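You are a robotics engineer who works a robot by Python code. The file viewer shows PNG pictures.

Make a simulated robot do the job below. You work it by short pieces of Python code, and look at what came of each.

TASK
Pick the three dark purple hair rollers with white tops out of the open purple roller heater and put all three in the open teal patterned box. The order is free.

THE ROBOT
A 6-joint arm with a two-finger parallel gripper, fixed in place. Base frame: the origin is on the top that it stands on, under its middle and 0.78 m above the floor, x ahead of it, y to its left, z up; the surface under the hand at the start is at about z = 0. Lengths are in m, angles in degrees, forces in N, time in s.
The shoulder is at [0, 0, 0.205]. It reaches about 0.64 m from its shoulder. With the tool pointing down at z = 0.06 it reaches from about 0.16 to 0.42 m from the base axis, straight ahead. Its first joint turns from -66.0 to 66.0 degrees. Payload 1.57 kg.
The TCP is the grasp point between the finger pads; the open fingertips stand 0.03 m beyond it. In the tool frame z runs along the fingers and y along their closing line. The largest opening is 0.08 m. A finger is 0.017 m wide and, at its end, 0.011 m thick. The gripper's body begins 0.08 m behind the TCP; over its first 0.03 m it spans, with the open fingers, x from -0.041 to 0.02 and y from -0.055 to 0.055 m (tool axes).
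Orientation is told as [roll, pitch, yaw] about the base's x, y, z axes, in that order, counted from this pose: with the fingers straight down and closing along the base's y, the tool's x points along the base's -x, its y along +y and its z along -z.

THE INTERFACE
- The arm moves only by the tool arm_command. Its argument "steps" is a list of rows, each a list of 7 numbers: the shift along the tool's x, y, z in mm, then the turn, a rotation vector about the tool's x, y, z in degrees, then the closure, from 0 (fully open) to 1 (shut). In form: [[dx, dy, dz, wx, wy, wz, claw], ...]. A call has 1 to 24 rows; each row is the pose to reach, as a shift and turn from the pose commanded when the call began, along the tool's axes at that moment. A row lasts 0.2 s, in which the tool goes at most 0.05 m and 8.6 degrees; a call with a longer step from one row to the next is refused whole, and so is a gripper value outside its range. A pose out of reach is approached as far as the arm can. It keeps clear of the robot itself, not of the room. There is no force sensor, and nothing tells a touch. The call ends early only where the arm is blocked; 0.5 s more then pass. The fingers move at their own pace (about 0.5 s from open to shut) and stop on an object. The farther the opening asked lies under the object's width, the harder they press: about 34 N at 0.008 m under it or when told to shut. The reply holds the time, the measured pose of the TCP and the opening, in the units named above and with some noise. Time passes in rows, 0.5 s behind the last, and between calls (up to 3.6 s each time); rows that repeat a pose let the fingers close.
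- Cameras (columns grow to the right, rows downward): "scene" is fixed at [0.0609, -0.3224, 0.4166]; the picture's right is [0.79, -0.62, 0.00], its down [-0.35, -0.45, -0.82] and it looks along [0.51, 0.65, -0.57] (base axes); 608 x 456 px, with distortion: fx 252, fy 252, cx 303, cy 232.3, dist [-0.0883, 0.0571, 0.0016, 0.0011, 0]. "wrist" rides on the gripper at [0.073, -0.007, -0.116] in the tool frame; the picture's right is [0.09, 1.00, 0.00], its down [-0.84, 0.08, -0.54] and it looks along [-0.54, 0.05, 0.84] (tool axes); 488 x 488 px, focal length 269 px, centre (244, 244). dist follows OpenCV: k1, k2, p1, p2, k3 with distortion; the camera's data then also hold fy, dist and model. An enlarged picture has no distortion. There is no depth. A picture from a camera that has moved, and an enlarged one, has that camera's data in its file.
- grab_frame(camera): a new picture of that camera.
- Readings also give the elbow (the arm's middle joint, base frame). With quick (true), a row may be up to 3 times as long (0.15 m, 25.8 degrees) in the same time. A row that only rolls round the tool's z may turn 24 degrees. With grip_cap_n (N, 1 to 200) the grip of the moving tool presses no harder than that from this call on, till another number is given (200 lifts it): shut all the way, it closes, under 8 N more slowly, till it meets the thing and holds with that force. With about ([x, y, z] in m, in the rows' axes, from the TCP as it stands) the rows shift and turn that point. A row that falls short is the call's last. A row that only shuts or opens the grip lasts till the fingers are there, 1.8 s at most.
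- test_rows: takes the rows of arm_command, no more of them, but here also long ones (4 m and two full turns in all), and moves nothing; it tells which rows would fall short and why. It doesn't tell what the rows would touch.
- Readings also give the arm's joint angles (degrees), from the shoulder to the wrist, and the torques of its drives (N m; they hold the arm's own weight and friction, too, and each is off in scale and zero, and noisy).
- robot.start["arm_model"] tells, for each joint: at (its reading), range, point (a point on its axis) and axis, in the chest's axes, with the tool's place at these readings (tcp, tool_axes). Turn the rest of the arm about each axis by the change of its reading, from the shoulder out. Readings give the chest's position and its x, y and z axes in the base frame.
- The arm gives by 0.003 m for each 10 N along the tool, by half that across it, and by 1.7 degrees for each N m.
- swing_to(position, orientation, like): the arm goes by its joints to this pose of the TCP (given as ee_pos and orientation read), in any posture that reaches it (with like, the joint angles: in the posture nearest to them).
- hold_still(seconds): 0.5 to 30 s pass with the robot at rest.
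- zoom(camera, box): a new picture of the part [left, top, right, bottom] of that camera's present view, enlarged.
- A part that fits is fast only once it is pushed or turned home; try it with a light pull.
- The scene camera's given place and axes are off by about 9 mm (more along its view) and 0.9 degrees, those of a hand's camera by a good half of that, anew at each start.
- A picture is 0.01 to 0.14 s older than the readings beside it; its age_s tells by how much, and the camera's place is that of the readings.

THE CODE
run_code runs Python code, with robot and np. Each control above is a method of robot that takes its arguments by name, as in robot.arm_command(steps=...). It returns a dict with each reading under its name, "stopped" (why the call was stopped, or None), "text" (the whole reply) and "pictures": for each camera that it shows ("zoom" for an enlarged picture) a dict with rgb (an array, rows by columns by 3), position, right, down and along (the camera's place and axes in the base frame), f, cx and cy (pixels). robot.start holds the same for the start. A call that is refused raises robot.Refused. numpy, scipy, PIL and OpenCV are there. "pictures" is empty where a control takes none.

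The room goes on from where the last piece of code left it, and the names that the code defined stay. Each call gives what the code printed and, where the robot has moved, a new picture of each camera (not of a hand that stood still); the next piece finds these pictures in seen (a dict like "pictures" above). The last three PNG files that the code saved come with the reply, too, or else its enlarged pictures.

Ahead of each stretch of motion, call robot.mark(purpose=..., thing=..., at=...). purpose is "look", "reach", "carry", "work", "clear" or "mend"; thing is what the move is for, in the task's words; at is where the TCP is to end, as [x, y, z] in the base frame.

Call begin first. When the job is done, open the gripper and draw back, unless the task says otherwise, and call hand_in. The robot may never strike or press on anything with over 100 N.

Request:
begin()

```text
The code runs in /workdir/runs/start0.
time_s: 0.0
ee_pos: [0.1422, 0.1784, 0.3108]
orientation: [-0.1, -0.1, 0.2]
finger_gap: 0.08
joint angles: [-61.9, 8.7, 0.0, 57.6, -0.1, 113.6, 61.7]
joint torques: [-0.09, -3.47, -0.08, -2.03, -0.35, -0.01, 0.02]
elbow: [0.0246, 0.0516, 0.4258]
chest position: [0.0002, -0.0005, 0.2046]
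chest axes: [[1.0, 0.0004, 0.0], [-0.0004, 1.0, 0.0], [0.0, 0.0, 1.0]]
at 0 s; pictures: scene, wrist
```

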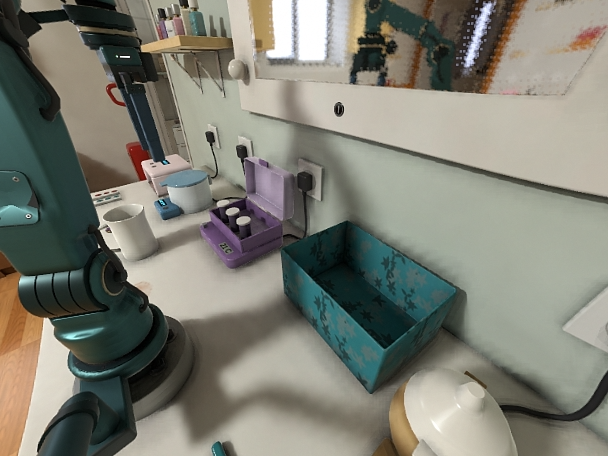

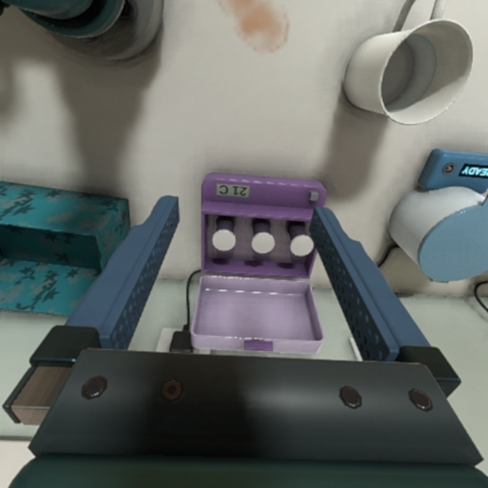

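```python
import json
print({k:v for k,v in robot.start.items() if k not in ('pictures',)})
for c,p in robot.start['pictures'].items():
    print(c,{k:v for k,v in p.items() if k!='rgb'})
z1=robot.zoom(camera='scene',box=[185,150,315,280])
z2=robot.zoom(camera='wrist',box=[170,160,350,360])
z3=robot.zoom(camera='scene',box=[265,200,475,410])
for z in (z1,z2,z3):
    print({k:v for k,v in z['pictures']['zoom'].items() if k!='rgb'}, z['pictures']['zoom']['rgb'].shape)
```

```text
{'stopped': None, 'text': 'time_s: 0.0\nee_pos: [0.1422, 0.1784, 0.3108]\norientation: [-0.1, -0.1, 0.2]\nfinger_gap: 0.08\njoint angles: [-61.9, 8.7, 0.0, 57.6, -0.1, 113.6, 61.7]\njoint torques: [-0.09, -3.47, -0.08, -2.03, -0.35, -0.01, 0.02]\nelbow: [0.0246, 0.0516, 0.4258]\nchest position: [0.0002, -0.0005, 0.2046]\nchest axes: [[1.0, 0.0004, 0.0], [-0.0004, 1.0, 0.0], [0.0, 0.0, 1.0]]', 'time_s': 0.0, 'ee_pos': [0.1422, 0.1784, 0.3108], 'orientation': [-0.1, -0.1, 0.2], 'finger_gap': 0.08, 'joint angles': [-61.9, 8.7, 0.0, 57.6, -0.1, 113.6, 61.7], 'joint torques': [-0.09, -3.47, -0.08, -2.03, -0.35, -0.01, 0.02], 'elbow': [0.0246, 0.0516, 0.4258], 'chest position': [0.0002, -0.0005, 0.2046], 'chest axes': [[1.0, 0.0004, 0.0], [-0.0004, 1.0, 0.0], [0.0, 0.0, 1.0]], 'arm_model': {'at': [-61.85, 8.73, 0.0, 57.59, -0.13, 113.6, 61.73], 'range': [[-64.0, 64.0], [-84.0, 118.0], [0.0, 0.0], [2.0, 147.0], [-164.0, 164.0], [-115.0, 115.0], [-172.0, 172.0]], 'point': [[0.0, 0.0, -0.105], [0.0, 0.0, 0.0], [0.0049, 0.0091, 0.0673], [0.0272, 0.0508, 0.2206], [0.0494, 0.0924, 0.2669], [0.1418, 0.1794, 0.3198], [0.142, 0.1794, 0.2608]], 'axis': [[0.0, 0.0, -1.0], [-0.8817, 0.4718, 0.0], [0.0, 0.0, 0.0], [-0.8817, 0.4718, 0.0], [0.432, 0.8075, 0.4016], [-0.8813, 0.4726, -0.0021], [0.0025, 0.0002, -1.0]],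 'slides': [False, False, False, False, False, False, False], 'tcp': [0.1423, 0.1794, 0.1058], 'tool_axes': [[-1.0, -0.0013, -0.0025], [-0.0013, 1.0, 0.0002], [0.0025, 0.0002, -1.0]]}}
scene {'position': array([ 0.0609, -0.3224,  0.4166]), 'right': array([ 0.7874, -0.6164,  0.    ]), 'down': array([-0.3534, -0.4514, -0.8194]), 'along': array([ 0.505 ,  0.6452, -0.5733]), 'f': 252.0, 'cx': 303.0, 'cy': 232.3, 'fy': 252.0, 'dist': array([-0.0883,  0.0571,  0.0016,  0.0011,  0.    ]), 'model': 'radial', 'age_s': 0.033}
wrist {'position': array([0.0696, 0.1731, 0.4266]), 'right': array([-9.370e-02,  9.956e-01, -5.000e-04]), 'down': array([0.836 , 0.079 , 0.5429]), 'along': array([ 0.5406,  0.0504, -0.8398]), 'f': 269.2, 'cx': 244.0, 'cy': 244.0, 'age_s': 0.033}
{'position': array([ 0.0609, -0.3224,  0.4166]), 'right': array([ 0.7874, -0.6164,  0.    ]), 'down': array([-0.3534, -0.4514, -0.8194]), 'along': array([ 0.505 ,  0.6452, -0.5733]), 'f': 859.9, 'cx': 490.1, 'cy': 288.6, 'age_s': 0.033} (454, 608, 3)
{'position': array([0.0696, 0.1731, 0.4266]), 'right': array([-9.370e-02,  9.956e-01, -5.000e-04]), 'down': array([0.836 , 0.079 , 0.5429]), 'along': array([ 0.5406,  0.0504, -0.8398]), 'f': 656.9, 'cx': 205.0, 'cy': 205.0, 'age_s': 0.033} (488, 488, 3)
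{'position': array([ 0.0609, -0.3224,  0.4166]), 'right': array([ 0.7874, -0.6164,  0.    ]), 'down': array([-0.3534, -0.4514, -0.8194]), 'along': array([ 0.505 ,  0.6452, -0.5733]), 'f': 529.3, 'cx': 159.3, 'cy': 70.3, 'age_s': 0.033} (454, 608, 3)
at 0 s; pictures: 002_zoom.png, 003_zoom.png, 004_zoom.png
```

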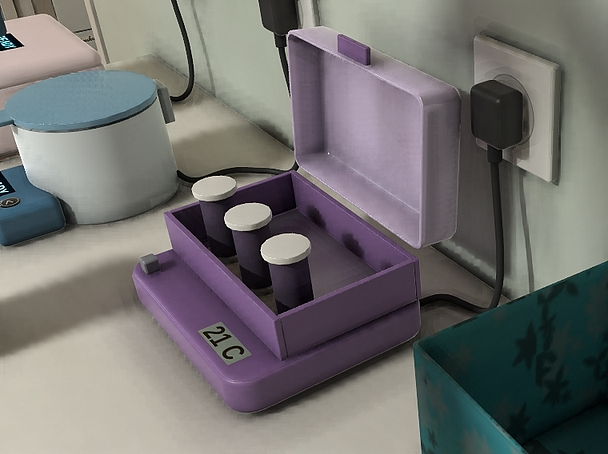

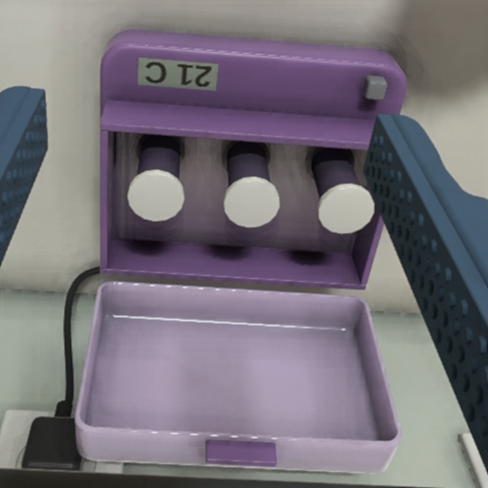

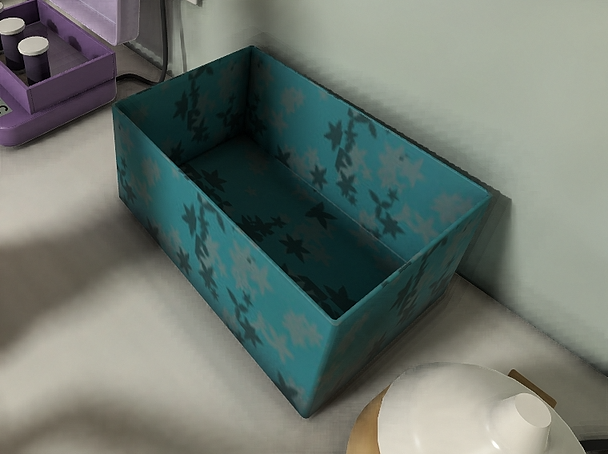

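```python
import cv2
from PIL import Image
def ray(p,u,v):
    if 'dist' in p and p.get('dist') is not None:
        K=np.array([[p['f'],0,p['cx']],[0,p.get('fy',p['f']),p['cy']],[0,0,1]])
        x,y=cv2.undistortPoints(np.array([[[u,v]]],float),K,np.array(p['dist']))[0,0]
    else:
        x=(u-p['cx'])/p['f'];y=(v-p['cy'])/p['f']
    d=np.array(p['right'])*x+np.array(p['down'])*y+np.array(p['along'])
    return np.array(p['position']),d/np.linalg.norm(d)
def tri(*rs):
    A=np.zeros((3,3));b=np.zeros(3)
    for o,d in rs:
        M=np.eye(3)-np.outer(d,d);A+=M;b+=M@o
    x=np.linalg.solve(A,b)
    return x,[float(np.linalg.norm(np.cross(x-o,d))) for o,d in rs]
def onz(r,z):
    o,d=r;return o+d*(z-o[2])/d[2]
def proj(p,X):
    X=np.array(X,float)-p['position']
    x=X@p['right']/(X@p['along']);y=X@p['down']/(X@p['along'])
    if 'dist' in p:
        k1,k2,p1,p2,k3=p['dist'];r=x*x+y*y;s=1+k1*r+k2*r*r
        x,y=x*s+2*p1*x*y+p2*(r+2*x*x),y*s+p1*(r+2*y*y)+2*p2*x*y
    return np.array([x*p['f']+p['cx'],y*p['f']+p['cy']])
np.set_printoptions(precision=4,suppress=True)
Z1=z1['pictures']['zoom'];Z2=z2['pictures']['zoom'];Z3=z3['pictures']['zoom']
S0=robot.start['pictures']['scene'];W0=robot.start['pictures']['wrist']
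pairs={'r1':((285,247),(156,194)),'r2':((248,215),(251,201)),'r3':((214,187),(346,207)),
'btn':((149,259),(376,86)),'fl':((277,318),(101,128)),'bl':((418,259),(101,274)),'br':((292,171),(366,288)),'lcd':((224,343),(178,74)),'latch':((353,43),(241,455))}
for k,(a,b) in pairs.items():
    print(k,*tri(ray(Z1,*a),ray(Z2,*b)))
for nm,uv in {'box bottom near':(305,417),'box bottom left':(120,198)}.items(): print(nm,onz(ray(Z3,*uv),0))
for z in (0.08,0.1,0.11,0.12):
  print(z,[onz(ray(Z3,*uv),z) for uv in [(112,104),(252,46),(493,193),(335,322)]])
z4=robot.zoom(camera='wrist',box=[0,160,170,330])
z5=robot.zoom(camera='scene',box=[210,190,270,250])
z6=robot.zoom(camera='wrist',box=[200,195,330,285])
```

```text
r1 [0.2661 0.1636 0.1016] [0.006639329296061829, 0.006639329296061915]
r2 [0.2646 0.2185 0.1028] [0.006904169820045528, 0.006904169820045521]
r3 [0.2625 0.2737 0.1036] [0.007288327939708582, 0.007288327939708618]
btn [0.2071 0.2904 0.0506] [0.008101764672577732, 0.008101764672577706]
fl [0.2393 0.128  0.0741] [0.007862231559535538, 0.007862231559535573]
bl [0.3513 0.1291 0.0748] [0.005760227883984002, 0.005760227883984016]
br [0.3428 0.3091 0.0777] [0.006747916986313204, 0.006747916986313148]
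lcd [0.2149 0.1705 0.0383] [0.008755095900178311, 0.00875509590017833]
latch [0.3607 0.2194 0.2078] [0.0023461719402593567, 0.0023461719402593896]
box bottom near [ 0.2449 -0.2549  0.    ]
box bottom left [ 0.2561 -0.0079  0.    ]
0.08 [array([0.2827, 0.039 , 0.08  ]), array([0.4751, 0.0282, 0.08  ]), array([ 0.4664, -0.2554,  0.08  ]), array([ 0.27  , -0.2434,  0.08  ])]
0.1 [array([0.2695, 0.0175, 0.1   ]), array([0.4505, 0.0074, 0.1   ]), array([ 0.4423, -0.2594,  0.1   ]), array([ 0.2576, -0.2481,  0.1   ])]
0.11 [array([0.2629, 0.0068, 0.11  ]), array([ 0.4382, -0.003 ,  0.11  ]), array([ 0.4303, -0.2614,  0.11  ]), array([ 0.2514, -0.2505,  0.11  ])]
0.12 [array([ 0.2563, -0.004 ,  0.12  ]), array([ 0.4259, -0.0135,  0.12  ]), array([ 0.4182, -0.2634,  0.12  ]), array([ 0.2452, -0.2528,  0.12  ])]
at 0 s; pictures: 005_zoom.png, 006_zoom.png, 007_zoom.png
```

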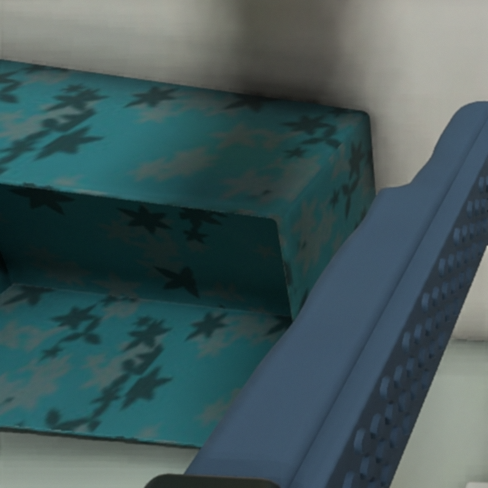

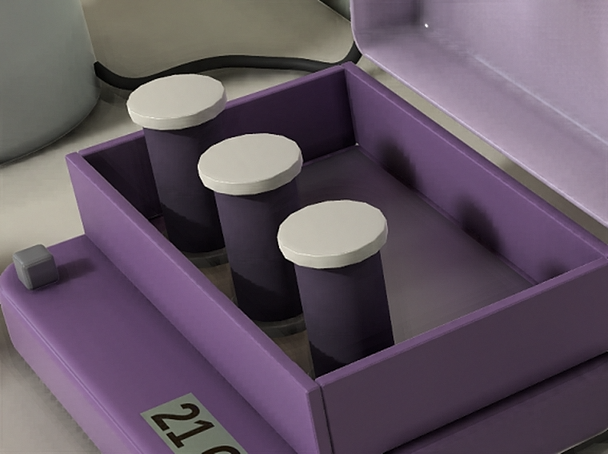

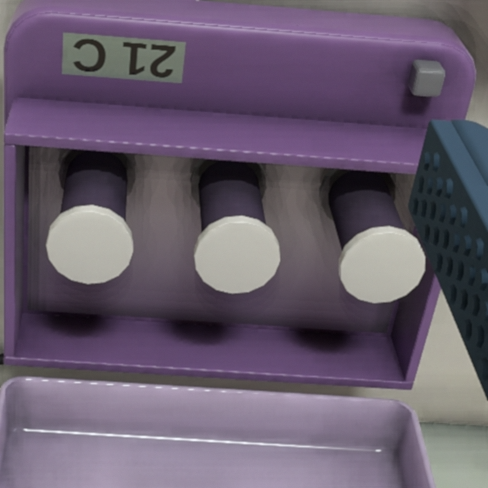

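```python
z7=robot.zoom(camera='scene',box=[130,0,400,200])
z8=robot.zoom(camera='wrist',box=[0,300,188,488])
z9=robot.zoom(camera='scene',box=[60,0,240,180])
```

```text
at 0 s; pictures: 008_zoom.png, 009_zoom.png, 010_zoom.png
```

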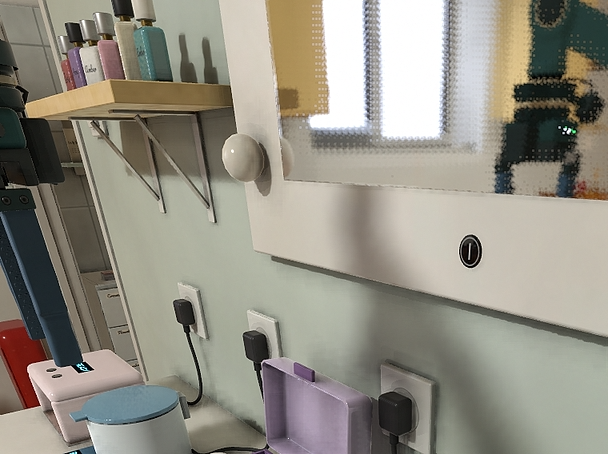

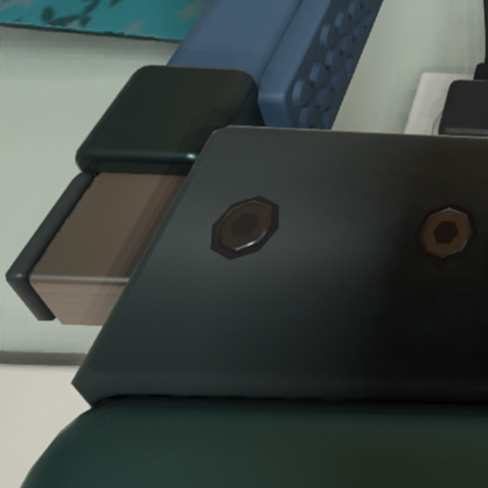

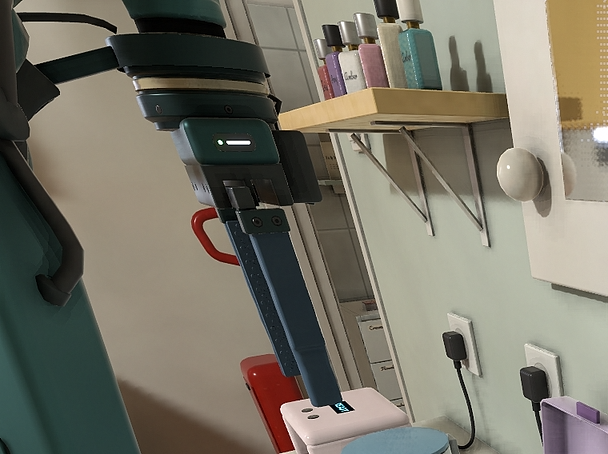

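```python
Image.fromarray(S0['rgb']).resize((1824,1368),Image.LANCZOS).save('s0.png')
Image.fromarray(W0['rgb']).resize((1464,1464),Image.LANCZOS).save('w0.png')
```

```text
at 0 s; pictures: s0.png, w0.png
```

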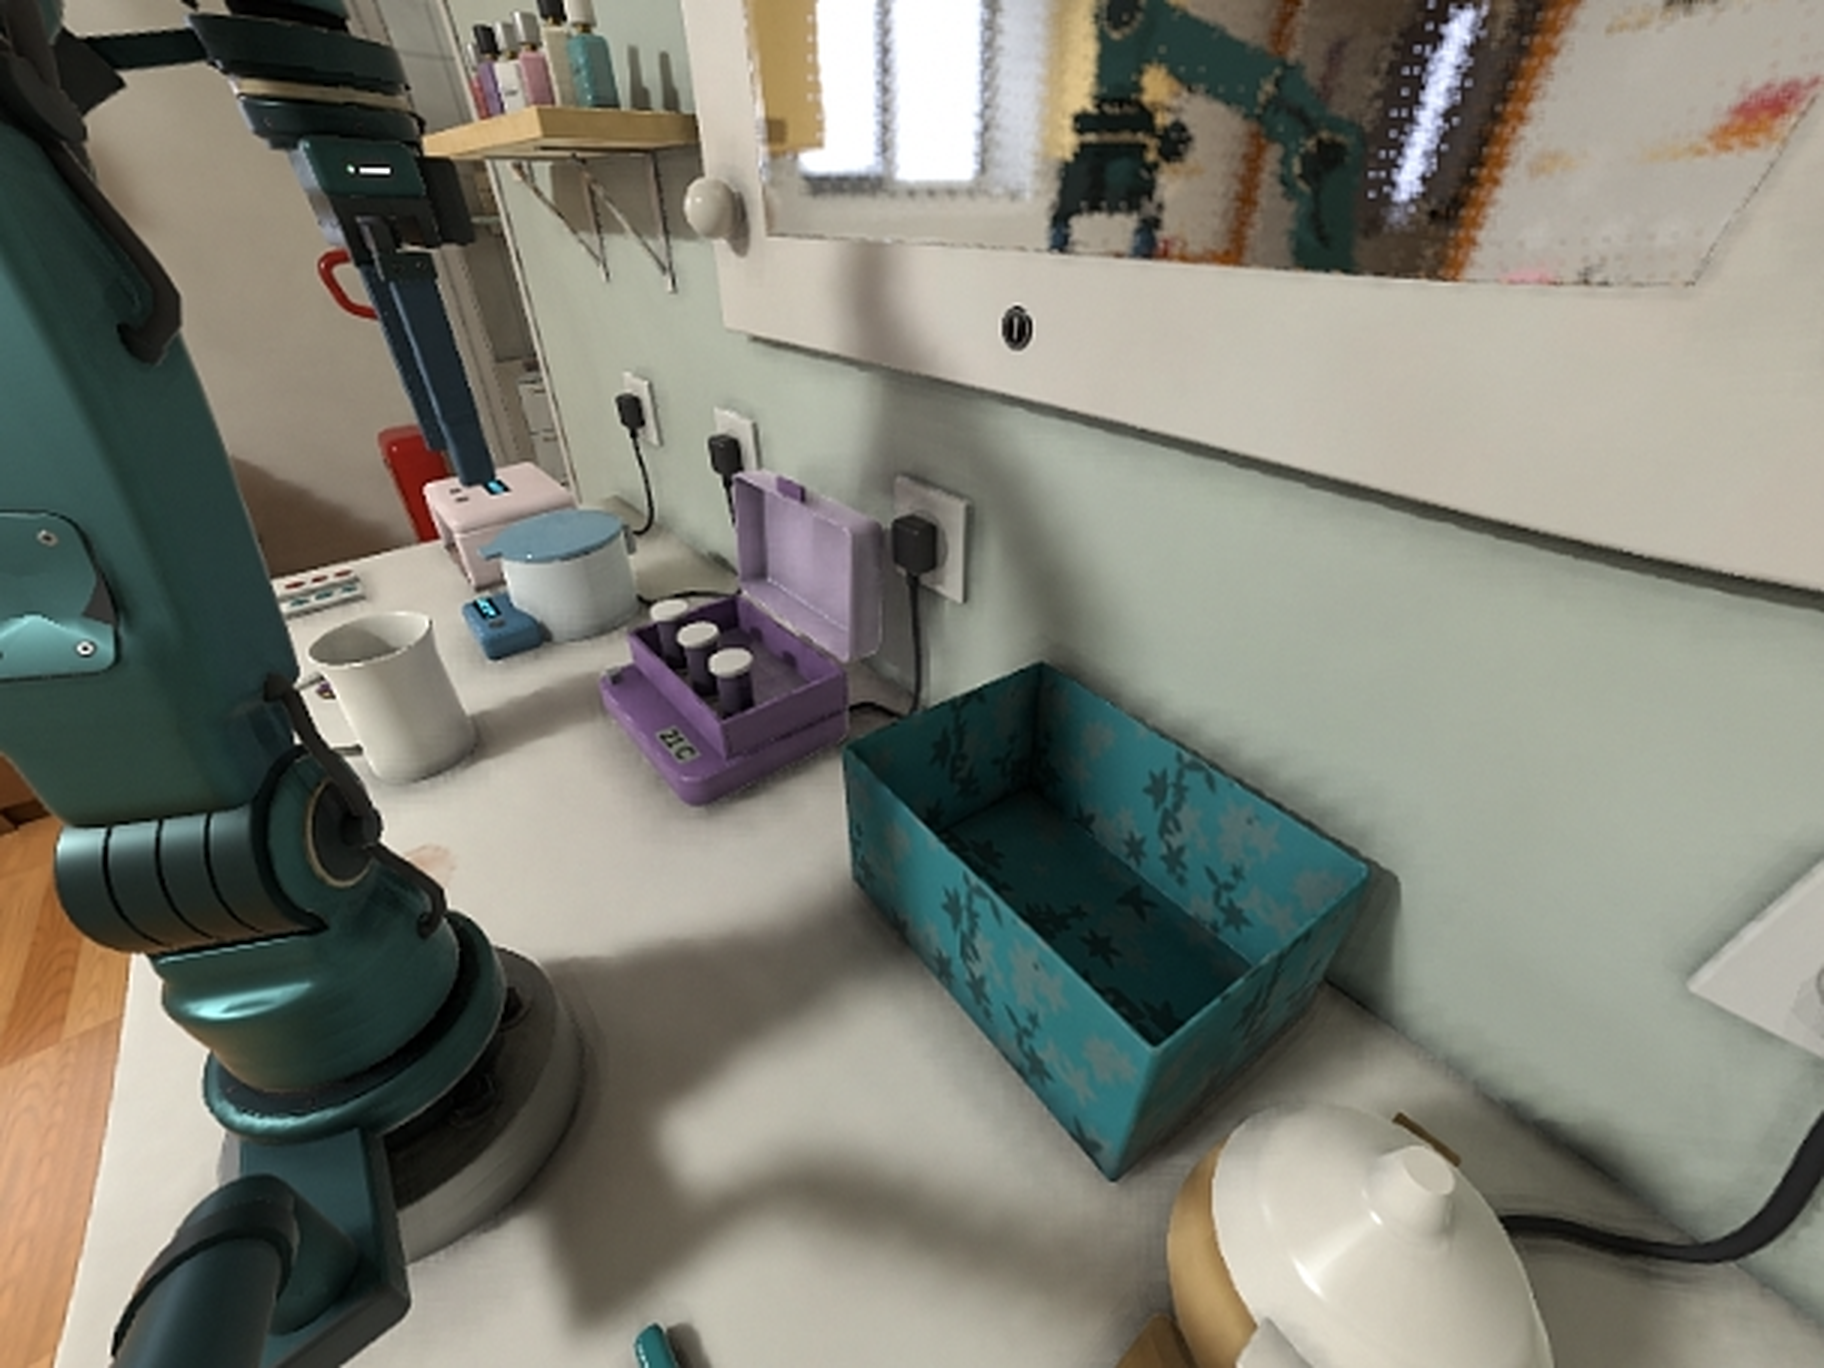

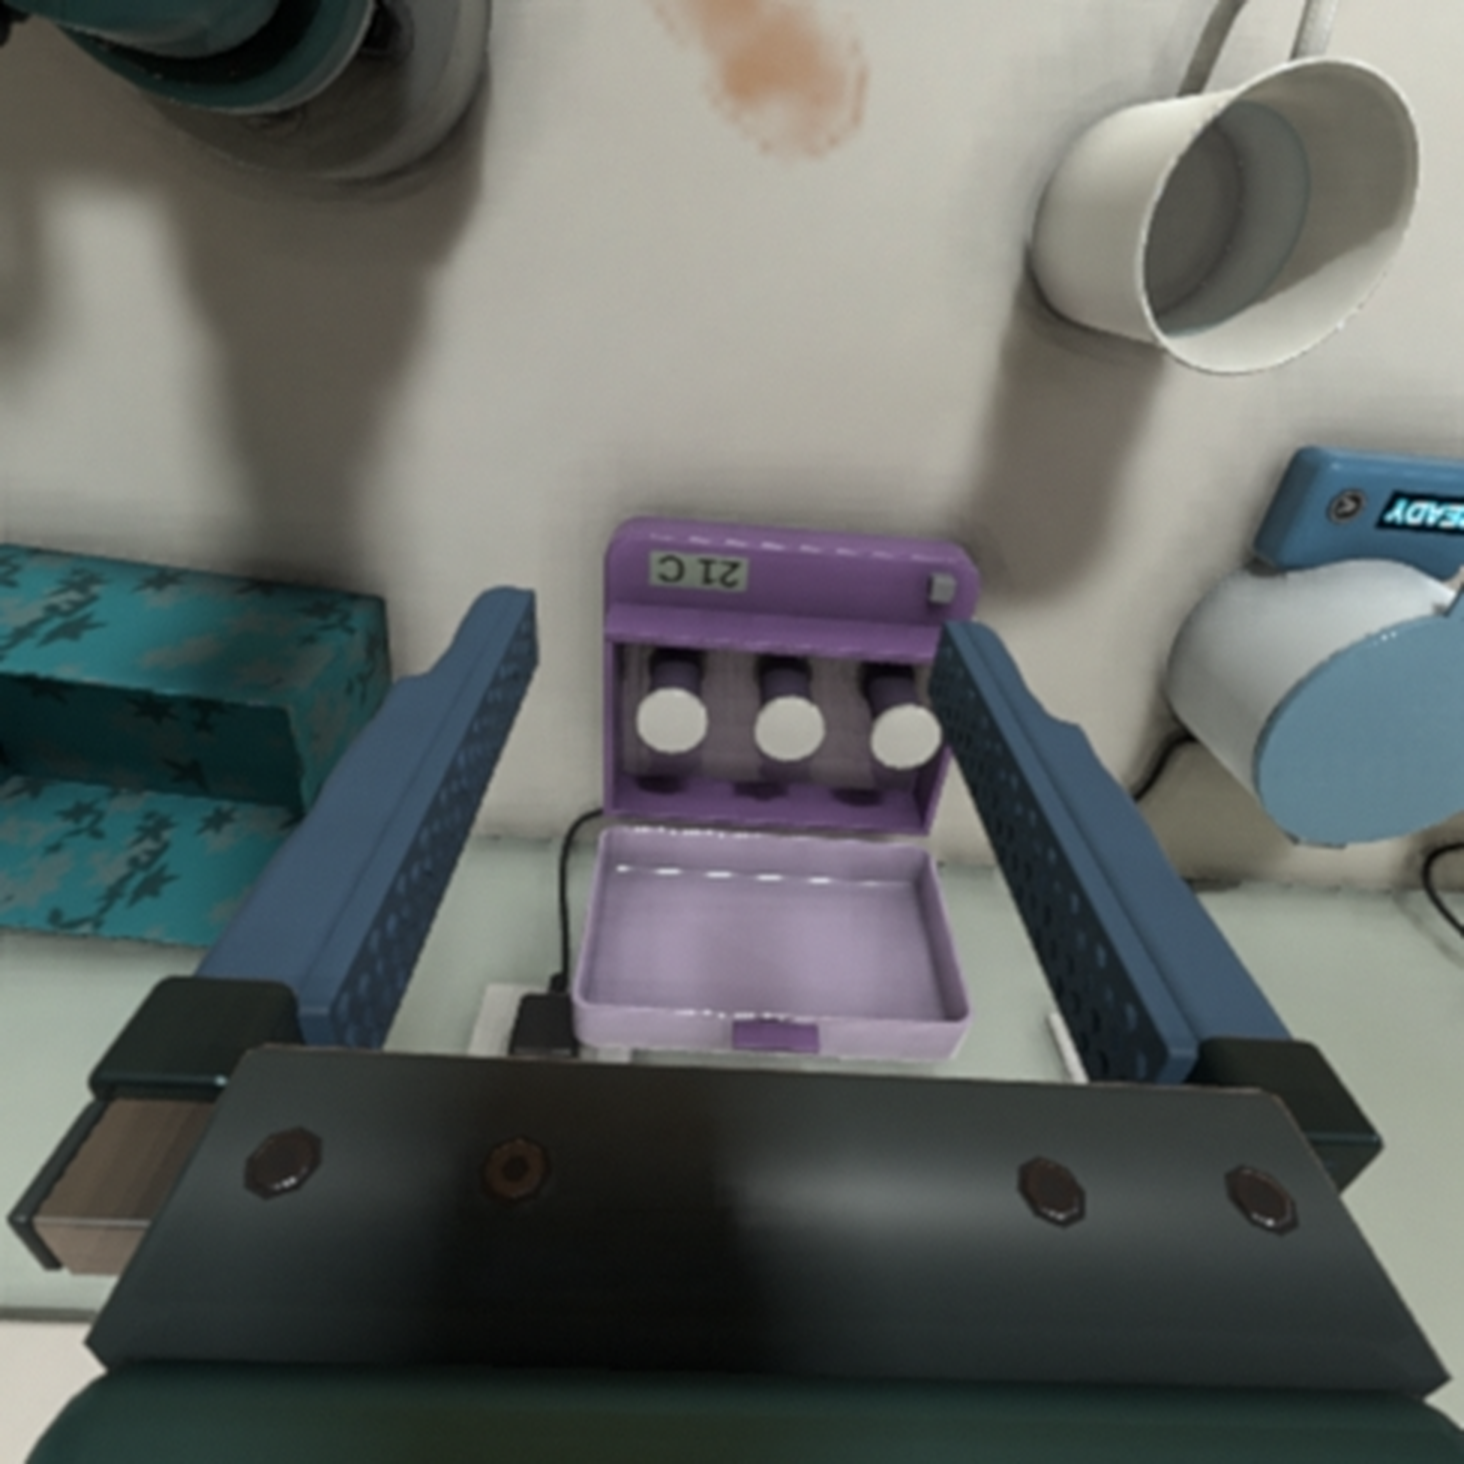

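```python
from scipy.spatial.transform import Rotation as Rot
R0=np.diag([-1.,1,-1])
def Rof(o): return Rot.from_euler('xyz',o,degrees=True).as_matrix()@R0
def onx(r,x):
    o,d=r;return o+d*(x-o[0])/d[0]
print('wall',[onz(ray(W0,u/3,v/3),0) for u,v in [(500,838),(970,866),(1300,890)]],[onz(ray(S0,u/3,v/3),0) for u,v in [(1330,985),(1620,1180)]])
for x in (0.36,0.38,0.40): print(x,'bulb',onx(ray(S0,237,69),x),'frame',onx(ray(S0,241.5,109),x),onx(ray(S0,607,195),x),onx(ray(W0,5,441),x))
p0=np.array(robot.start['ee_pos']);Rs=Rof(robot.start['orientation'])
for sx in (1,-1):
  for sy in (1,-1):
    X=p0+Rs@np.array([sx*.0085,sy*.04,.03]);print(sx,sy,proj(W0,X)*3,proj(z9['pictures']['zoom'],X))
print('box corner',tri(ray(Z3,112,104),ray(W0,287/3,700/3)),tri(ray(Z3,120,198),ray(W0,385/3,598/3)),onz(ray(W0,385/3,598/3),0))
print('W box back rim', [onz(ray(W0,u/3,v/3),.115) for u,v in [(0,927),(215,948),(0,672),(287,700)]])
```

```text
wall [array([0.4456, 0.0481, 0.    ]), array([0.4404, 0.3761, 0.    ]), array([ 0.4406,  0.6184, -0.    ])] [array([ 0.4418, -0.2681,  0.    ]), array([ 0.4488, -0.4103,  0.    ])]
0.36 bulb [0.36   0.3091 0.4034] frame [0.36   0.3102 0.3167] [ 0.36   -0.3287  0.3275] [ 0.36   -0.0092  0.3227]
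0.38 bulb [0.38   0.3513 0.4025] frame [0.38   0.3525 0.3101] [ 0.38   -0.3291  0.3216] [ 0.38   -0.0218  0.3155]
0.4 bulb [0.4    0.3935 0.4017] frame [0.4    0.3948 0.3034] [ 0.4    -0.3295  0.3156] [ 0.4    -0.0343  0.3084]
1 1 [930.0708 619.9605] [322.0728 374.103 ]
1 -1 [521.1103 585.8396] [349.8692 401.0864]
-1 1 [911.9494 694.2428] [345.8736 370.0874]
-1 -1 [525.332  663.8277] [376.0189 396.0263]
box corner (array([ 0.2614, -0.0028,  0.1217]), [0.005175273124606954, 0.005175273124606999]) (array([ 0.2646, -0.005 , -0.0006]), [0.007407160343588404, 0.0074071603435884184]) [ 0.2725 -0.0061  0.    ]
W box back rim [array([ 0.4336, -0.1933,  0.115 ]), array([ 0.4395, -0.0808,  0.115 ]), array([ 0.2692, -0.1308,  0.115 ]), array([ 0.2719, -0.0083,  0.115 ])]
at 0 s; pictures: none, as the robot has not moved
```

```python
def caps(p,thr=150,amin=800):
    im=p['rgb'].astype(int)
    m=((im.min(2)>thr)&((im[...,2]-im[...,1])<4)).astype(np.uint8)
    m=cv2.morphologyEx(m,cv2.MORPH_OPEN,np.ones((5,5),np.uint8))
    out=[]
    for c in cv2.findContours(m,cv2.RETR_EXTERNAL,cv2.CHAIN_APPROX_NONE)[0]:
        if cv2.contourArea(c)>amin:
            e=cv2.fitEllipse(c)
            if cv2.contourArea(c)/(np.pi*e[1][0]*e[1][1]/4)>0.95: out.append((np.round(e[0],1),np.round(e[1],1),round(e[2]),c[:,0,:]))
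    return out
Z5=z5['pictures']['zoom'];Z6=z6['pictures']['zoom']
for Z,t in((Z5,150),(Z6,140)):
    print(Z['f'],[c[:3] for c in caps(Z,t)])
za=robot.zoom(camera='wrist',box=[80,180,260,360])
zb=robot.zoom(camera='wrist',box=[270,190,450,370])
zc=robot.zoom(camera='scene',box=[120,115,185,180])
```

```text
1880.7 [(array([327.3, 231.4]), array([ 58.9, 109.9]), 74), (array([244.7, 161. ]), array([ 51.2, 104.9]), 74), (array([170.6,  99.3]), array([ 45.5, 101.4]), 73)]
1010.6 [(array([382.1, 264.2]), array([74., 85.]), 68), (array([237. , 254.3]), array([76.1, 84.4]), 77), (array([ 89.6, 244. ]), array([77.3, 85.6]), 96)]
at 0 s; pictures: 011_zoom.png, 012_zoom.png, 013_zoom.png
```

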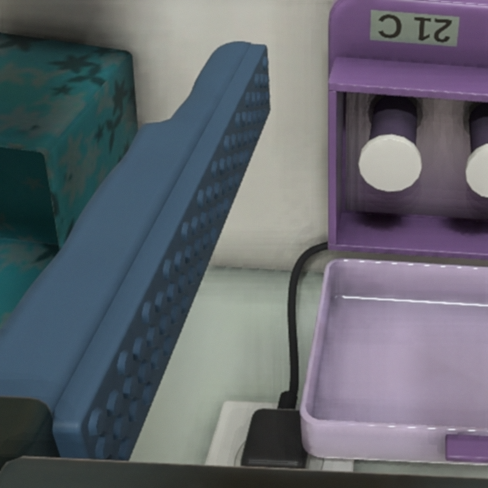

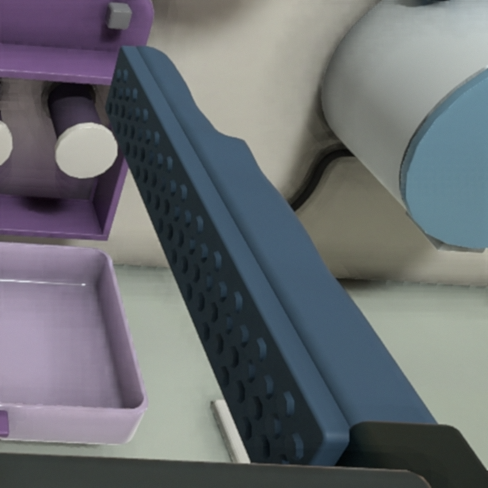

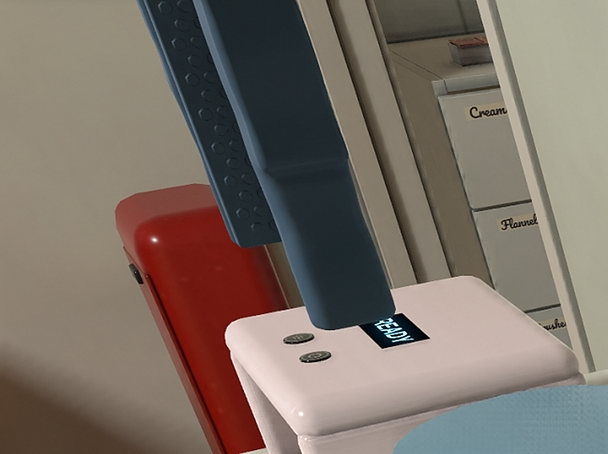

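```python
from scipy.optimize import least_squares
ZA=za['pictures']['zoom'];ZB=zb['pictures']['zoom'];ZC=zc['pictures']['zoom'];Z4=z4['pictures']['zoom']
def corr(p,kind,x):
    q=dict(p);B=np.array([p['right'],p['down'],p['along']]).T
    t=x[0:6] if kind=='s' else x[6:12]
    B2=B@Rot.from_rotvec(t[3:]).as_matrix()
    q['position']=np.array(p['position'])+B@t[:3];q['right'],q['down'],q['along']=B2.T
    return q
# observations: (name, pic, kind, uv, sigma in native px)
obs=[('r1',Z5,'s',(332,229.5)),('r2',Z5,'s',(250,160)),('r3',Z5,'s',(176,97.5)),
('r1',Z6,'w',(89.6,245.5)),('r2',Z6,'w',(237,255.5)),('r3',Z6,'w',(382.5,265.5)),
('fl',Z5,'s',(316,380)),('fl',Z6,'w',(5,137)),('br',Z5,'s',(349,63)),('br',Z6,'w',(412,388)),
('bl',Z1,'s',(418,259)),('bl',Z2,'w',(101,274)),('btn',Z5,'s',(33,254)),('btn',Z6,'w',(429,82)),
('lcd',Z1,'s',(224,343)),('lcd',Z2,'w',(178,74)),('bx',Z3,'s',(112,104)),('bx',Z4,'w',(277,220)),
('bx0',Z3,'s',(120,198)),('bx0',Z4,'w',(368,113))]
T=lambda v:p0+Rs@np.array(v)
fixed=[(lambda x:T([x[12],-.04,.03]),ZA,'w',(266,46)),(lambda x:T([-x[12],-.04,.03]),ZA,'w',(269,110)),
(lambda x:T([x[12],.04,.03]),ZB,'w',(121,47)),(lambda x:T([-x[12],.04,.03]),ZB,'w',(107,114)),
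(lambda x:T([x[13],-.04,x[14]]),ZA,'w',(82,432)),(lambda x:T([x[13],.04,x[14]]),ZB,'w',(325,440)),
(lambda x:T([x[12],.04,.03]),ZC,'s',(240,247)),(lambda x:T([0,-.048,.03]),ZC,'s',(355,325))]
init={}
def solve(extra=None):
    names=sorted({o[0] for o in obs})
    X0=[tri(*[ray(o[1],*o[3]) for o in obs if o[0]==n])[0] for n in names]
    x0=np.r_[np.zeros(12),.0085,.0085,-.07,np.ravel(X0)]
    def res(x):
        P=dict(zip(names,x[15:].reshape(-1,3)));r=[]
        for n,p,k,uv in obs:
            r+=list((proj(corr(p,k,x),P[n])-uv)/p['f']*260/(0.4 if n[0]=='r' else 0.7))
        for f,p,k,uv in fixed:
            r+=list((proj(corr(p,k,x),f(x))-uv)/p['f']*260/1.0)
        r+=list(x[0:3]/[.005,.005,.008])+list(x[3:6]/np.radians(.6))+list(x[6:9]/.0035)+list(x[9:12]/np.radians(.35))
        r+=[(x[12]-.0085)/.0005,(x[13]-.0095)/.002,P['bx0'][2]/.002,(P['r1'][2]-P['r2'][2])/.0005,(P['r3'][2]-P['r2'][2])/.0005,(P['fl'][2]-P['br'][2])/.001,(P['fl'][2]-P['bl'][2])/.001]
        return np.array(r)
    s=least_squares(res,x0,x_scale=0.001)
    sd=np.sqrt(np.diag(np.linalg.inv(s.jac.T@s.jac)))
    P=dict(zip(names,s.x[15:].reshape(-1,3)))
    print('cost',s.cost,'scene',s.x[:3],np.degrees(s.x[3:6]),'wrist',s.x[6:9],np.degrees(s.x[9:12]),s.x[12:15])
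    for n,d in zip(names,sd[15:].reshape(-1,3)): print(n,P[n],d)
    print(np.round(s.fun,1))
    return s.x,P
cal,P=solve()
```

```text
cost 12.735761990794218 scene [ 0.0106 -0.0042  0.0147] [-0.0663  0.4317  0.7386] wrist [-0.0035 -0.0016  0.0004] [-0.4348  0.1349  0.3471] [ 0.0082  0.0076 -0.0666]
bl [0.3645 0.1254 0.0703] [0.0027 0.0018 0.0023]
br [0.3622 0.3115 0.0701] [0.0029 0.0023 0.0024]
btn [0.2226 0.2921 0.0461] [0.0021 0.0021 0.0035]
bx [ 0.273  -0.0068  0.1208] [0.0019 0.0018 0.002 ]
bx0 [ 0.2735 -0.0078 -0.0002] [0.0023 0.0021 0.0019]
fl [0.2509 0.1252 0.0704] [0.0018 0.0015 0.0023]
lcd [0.2272 0.1687 0.0353] [0.002  0.0016 0.003 ]
r1 [0.2803 0.161  0.0967] [0.0017 0.0012 0.0019]
r2 [0.2799 0.2182 0.0967] [0.0018 0.0013 0.0019]
r3 [0.2796 0.2756 0.0967] [0.0018 0.0015 0.0019]
[-0.1  0.4 -0.2  0.1 -0.1 -0.1  0.1  0.2 -0.1  0.2 -0.   0.  -0.6  1.3
  0.2  0.8 -0.3 -0.6 -0.2  0.  -0.  -0.  -0.   0.   0.  -0.   0.  -0.
  0.2 -0.2  0.  -0.2  0.3 -0.4  0.  -0.4  0.2 -0.3 -0.  -0.3  0.4 -0.3
  0.5  1.2  0.4 -0.1 -0.4 -0.9 -0.4 -0.4 -0.1  0.3  0.6 -0.4  1.  -0.6
  2.1 -0.8  1.8 -0.1  0.7  1.2 -1.  -0.5  0.1 -1.2  0.4  1.  -0.5 -1.
 -0.1  0.1 -0.1  0.3  0. ]
at 0 s; pictures: none, as the robot has not moved
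```

```python
st={'p':np.array([0.1423,0.1786,0.3106]),'R':Rof([0,0,0]),'c':0.0}
def rows_for(pts,claws):
    return [list(map(float,np.r_[st['R'].T@(np.array(p)-st['p'])*1000,0,0,0,c])) for p,c in zip(pts,claws)]
def path(wps,rad=0.03,vmax=0.2,acc=0.5,vend=None):
    """rounded polyline from the commanded pose, sampled at 0.2 s with a smooth speed profile"""
    W=[st['p']]+[np.array(w,float) for w in wps];pts=[W[0]]
    rads=rad if hasattr(rad,'__len__') else [rad]*len(W)
    for i in range(1,len(W)-1):
        a,b,c=W[i-1:i+2];la,lc=np.linalg.norm(a-b),np.linalg.norm(c-b)
        r=rads[i-1]
        A=b+(a-b)/la*min(r,la*(0.95 if i==1 else .5));C=b+(c-b)/lc*min(r,lc*(0.95 if i==len(W)-2 else .5))
        for t in np.linspace(0,1,20): pts.append((1-t)**2*A+2*t*(1-t)*b+t*t*C)
    pts.append(W[-1]);pts=np.array(pts)
    s=np.r_[0,np.cumsum(np.linalg.norm(np.diff(pts,axis=0),axis=1))];L=s[-1]
    v=min(vmax,np.sqrt(L*acc));ta=v/acc;Tt=L/v+ta;n=max(2,int(np.ceil(Tt/0.2)))
    t=np.arange(1,n+1)/n*Tt
    d=np.where(t<ta,.5*acc*t*t,np.where(t>Tt-ta,L-.5*acc*(Tt-t)**2,v*(t-ta/2)))
    return np.array([np.interp(d,s,pts[:,k]) for k in range(3)]).T
def go(pts,claws,**kw):
    if np.isscalar(claws): claws=[claws]*len(pts)
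    r=robot.arm_command(steps=rows_for(pts,claws),**kw)
    st['p']=np.array(pts[-1]);st['c']=claws[-1]
    print('stopped',r['stopped'],'t',r['time_s'],'pos',r['ee_pos'],'cmd',st['p'],'ori',r['orientation'],'gap',r['finger_gap'],'tq',r['joint torques'])
    return r
keys=[(0.28,0.161,0.17),(0.28,0.161,0.105),(0.28,0.161,0.22),(0.34,-0.19,0.22),(0.34,-0.19,0.07),(0.34,-0.19,0.22),(0.28,0.276,0.22),(0.28,0.276,0.105)]
print(robot.test_rows(steps=rows_for(keys,[0.4]*len(keys)))['text'])
robot.mark(purpose='reach',thing='first hair roller',at=[0.280,0.161,0.160])
pts=path([(0.280,0.161,0.21),(0.280,0.161,0.160)],rad=0.05)
r=go(pts,list(np.linspace(0,0.425,len(pts)+1)[1:]))
W1=r['pictures']['wrist']
zd=robot.zoom(camera='wrist',box=[160,110,400,350])
```

```text
would fall short: row 4, 5, 6, 7, 8 (row 4: joint 5 at its end (1 is at the shoulder); short by 0.053 m and 0.0 degrees; another posture of the arm reaches the last pose)
stopped None t 2.1 pos [0.2805, 0.1623, 0.1614] cmd [0.28  0.161 0.16 ] ori [0.1, -0.3, 0.0] gap 0.0463 tq [-0.28, -5.79, 0.09, -2.22, -0.44, -0.07, 0.04]
Traceback (most recent call last):
  File "code8", line 30, in <module>
    W1=r['pictures']['wrist']
       ~~~~~~~~~~~~~^^^^^^^^^
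KeyError: 'wrist'
at 2 s; pictures: scene, wrist
```

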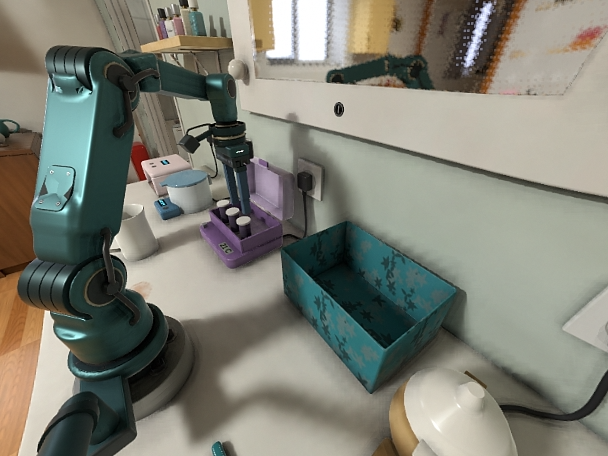

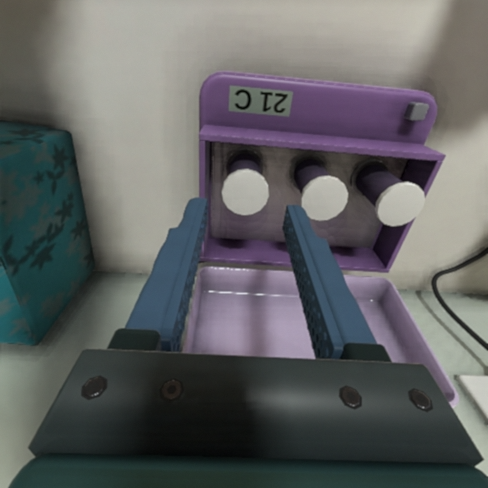

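```python
W1=seen['wrist'];S1=seen['scene'];r1read=r
ZD=robot.zoom(camera='wrist',box=[190,70,450,330])['pictures']['zoom']
ZE=robot.zoom(camera='scene',box=[205,175,275,245])['pictures']['zoom']
print(ZD['f'],[c[:3] for c in caps(ZD,140)])
print({k:v for k,v in W1.items() if k!='rgb'})
def ok(p):
    t=robot.test_rows(steps=rows_for([p],[0.4]))['text']
    return 'would fall short' not in t,t
print(ok((0.28,0.161,0.2)))
for xy in [(0.28,0.161),(0.28,0.218),(0.28,0.276),(0.30,0.05),(0.31,-0.02),(0.32,-0.06),(0.32,-0.12),(0.32,-0.18),(0.34,-0.12)]:
    lo,hi=0.05,0.3
    for i in range(7):
        m=(lo+hi)/2
        if ok((*xy,m))[0]: lo=m
        else: hi=m
    print(xy,round(np.hypot(*xy),3),round(lo,3),ok((*xy,hi))[1])
```

```text
505.3 [(array([252.3, 239.9]), array([78.6, 88.5]), 51), (array([103.6, 228.8]), array([84.8, 86.3]), 77)]
{'position': array([0.2075, 0.1554, 0.2769]), 'right': array([-0.0937,  0.9956, -0.0005]), 'down': array([0.8331, 0.0787, 0.5475]), 'along': array([ 0.5452,  0.0508, -0.8368]), 'f': 269.2, 'cx': 244.0, 'cy': 244.0, 'age_s': 0.026}
(True, 'every row is in reach')
(0.28, 0.161) 0.323 0.265 would fall short: row 1 (row 1: joint 5 at its end (1 is at the shoulder); short by 0.005 m and 0.0 degrees; no clear posture reaches the last pose from here; it does with the tool turned by [11.0, -11.0, 0.0] degrees about the base axes)
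(0.28, 0.218) 0.355 0.226 would fall short: row 1 (row 1: joint 5 at its end (1 is at the shoulder); short by 0.004 m and 0.0 degrees; no clear posture reaches the last pose from here; it does with the tool turned by [15.0, 0.0, 0.0] degrees about the base axes)
(0.28, 0.276) 0.393 0.154 would fall short: row 1 (row 1: the arm is stretched; short by 0.004 m and 0.0 degrees; no clear posture reaches the last pose from here; it does with the tool turned by [15.0, 0.0, 0.0] degrees about the base axes)
(0.3, 0.05) 0.304 0.28 would fall short: row 1 (row 1: joint 5 at its end (1 is at the shoulder); short by 0.006 m and 0.0 degrees; no clear posture reaches the last pose from here; it does with the tool turned by [11.0, -11.0, 0.0] degrees about the base axes)
(0.31, -0.02) 0.311 0.277 would fall short: row 1 (row 1: joint 5 at its end (1 is at the shoulder); short by 0.006 m and 0.0 degrees; no clear posture reaches the last pose from here; it does with the tool turned by [11.0, -11.0, 0.0] degrees about the base axes)
(0.32, -0.06) 0.326 0.263 would fall short: row 1 (row 1: joint 5 at its end (1 is at the shoulder); short by 0.006 m and 0.0 degrees; no clear posture reaches the last pose from here; it does with the tool turned by [11.0, -11.0, 0.0] degrees about the base axes)
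(0.32, -0.12) 0.342 0.245 would fall short: row 1 (row 1: joint 5 at its end (1 is at the shoulder); short by 0.006 m and 0.0 degrees; no clear posture reaches the last pose from here; it does with the tool turned by [0.0, -15.0, 0.0] degrees about the base axes)
(0.32, -0.18) 0.367 0.208 would fall short: row 1 (row 1: the arm is stretched; short by 0.005 m and 0.0 degrees; no clear posture reaches the last pose from here; it does with the tool turned by [0.0, -15.0, 0.0] degrees about the base axes)
(0.34, -0.12) 0.361 0.218 would fall short: row 1 (row 1: joint 5 at its end (1 is at the shoulder); short by 0.004 m and 0.0 degrees; no clear posture reaches the last pose from here; it does with the tool turned by [0.0, -15.0, 0.0] degrees about the base axes)
at 2 s; pictures: scene, wrist, 017_zoom.png, 018_zoom.png
```

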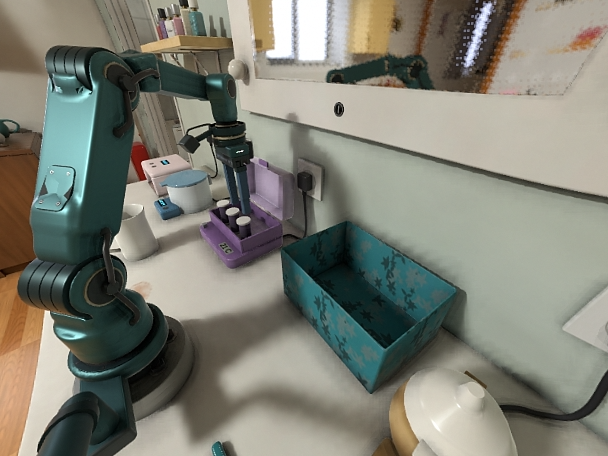

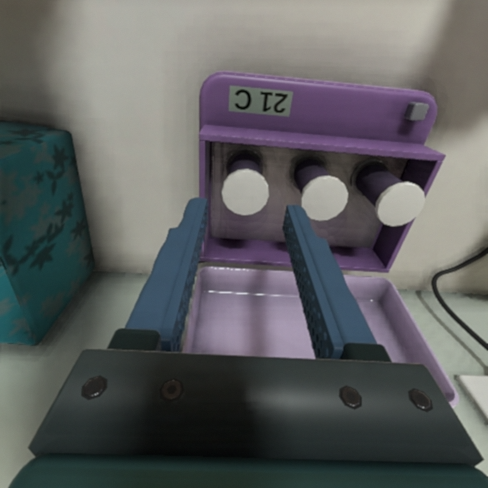

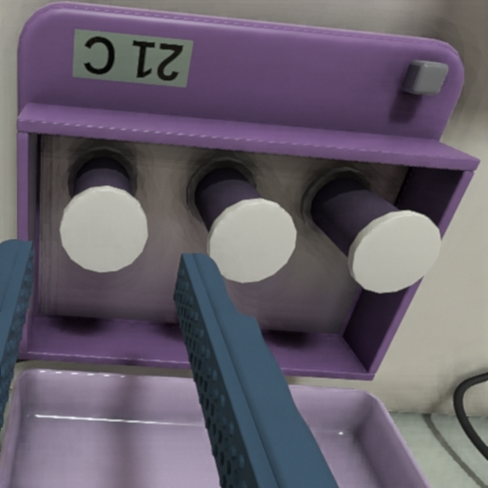

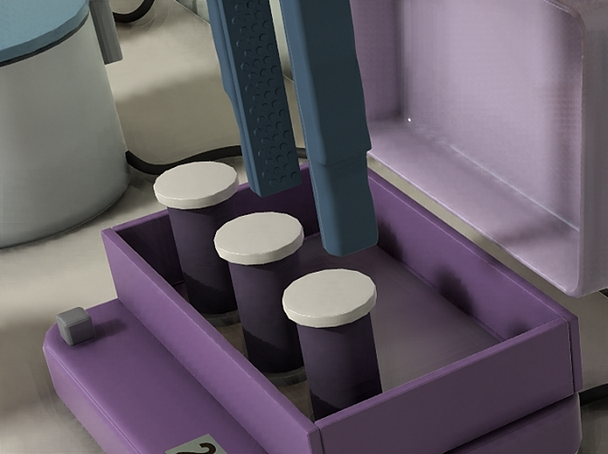

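```python
obs+=[('r1',ZD,'w',(103.8,229.5)),('r2',ZD,'w',(252.5,241)),('r3',ZD,'w',(395.5,252)),('fl',ZD,'w',(18,124)),('br',ZD,'w',(373,379)),('btn',ZD,'w',(432,79)),('lcd',ZD,'w',(133,58))]
p1=np.array(r1read['ee_pos']);R1=Rof(r1read['orientation']);g1=r1read['finger_gap']/2
T1=lambda v:p1+R1@np.array(v)
fixed+=[(lambda x:T1([x[12],g1,.03]),ZD,'w',(183,255)),(lambda x:T1([x[12],-g1,.03]),ZD,'w',(31,242)),
 (lambda x:T1([x[12],g1,.03]),ZE,'s',(260,196)),(lambda x:T1([-x[12],g1,.03]),ZE,'s',(301,185))]
cal,P=solve()
from PIL import ImageDraw
def overlay(p,k,curves,name,sc=2):
    q=corr(p,k,cal);im=Image.fromarray(p['rgb']).resize((p['rgb'].shape[1]*sc,p['rgb'].shape[0]*sc),Image.LANCZOS);d=ImageDraw.Draw(im)
    for c,col in curves: d.line([tuple((proj(q,X)+.5)*sc) for X in c],fill=col,width=1)
    im.save(name)
def circ(c,z,r): return [np.array([c[0]+r*np.cos(a),c[1]+r*np.sin(a),z]) for a in np.linspace(0,2*np.pi,40)]
cv=[]
for n in('r1','r2','r3'): cv+=[(circ(P[n],P[n][2],.0165),'red'),(circ(P[n],0.035,.0165),'yellow')]
overlay(ZD,'w',cv,'o1.png');overlay(Z5,'s',cv,'o2.png')
```

```text
cost 24.40290927502093 scene [ 0.0095 -0.0038  0.0123] [-0.0531  0.7082  0.7237] wrist [-0.003  -0.0021 -0.0004] [-0.6245  0.0814  0.5328] [ 0.0081  0.0083 -0.0672]
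bl [0.3665 0.1251 0.0693] [0.0017 0.0013 0.0018]
br [0.3652 0.3124 0.069 ] [0.0015 0.0016 0.0018]
btn [0.225  0.2939 0.0438] [0.0008 0.0015 0.0023]
bx [ 0.2736 -0.0075  0.1202] [0.0014 0.0011 0.0018]
bx0 [ 0.2743 -0.0085 -0.001 ] [0.0014 0.0013 0.0017]
fl [0.2521 0.125  0.0693] [0.0007 0.0006 0.0017]
lcd [0.2291 0.1692 0.0333] [0.0007 0.0007 0.0023]
r1 [0.2817 0.1609 0.0956] [0.0006 0.0004 0.0012]
r2 [0.2816 0.2186 0.0955] [0.0006 0.0006 0.0012]
r3 [0.2815 0.276  0.0954] [0.0007 0.001  0.0013]
[-0.1  0.7 -0.3  0.2  0.   0.1 -0.2  0.1 -0.1  0.1 -0.7 -0.1 -0.7  1.4
  0.   1.  -0.3 -0.7 -0.3  0.2 -0.   0.  -0.   0.   0.3 -0.   0.2  0.3
  0.5 -0.1  0.1  0.1  0.2 -0.3  0.  -0.3 -0.1 -0.5 -0.3 -0.1  0.2  0.1
  0.   0.1  0.4  0.1  0.1 -0.   0.  -0.1 -0.1 -0.2  0.  -0.2 -0.   0.3
  0.2  1.3 -0.5 -0.1 -1.2 -1.2 -1.2 -0.  -0.7 -0.2  0.3 -0.4  0.9 -0.6
  1.4 -0.7  3.6  0.  -0.  -0.4 -0.1 -0.9  1.9 -0.8  1.5 -0.1  1.2  1.2
 -0.9 -0.6 -0.1 -1.8  0.2  1.5 -0.7 -0.6 -0.5  0.2 -0.2  0.3 -0. ]
at 2 s; pictures: o1.png, o2.png
```

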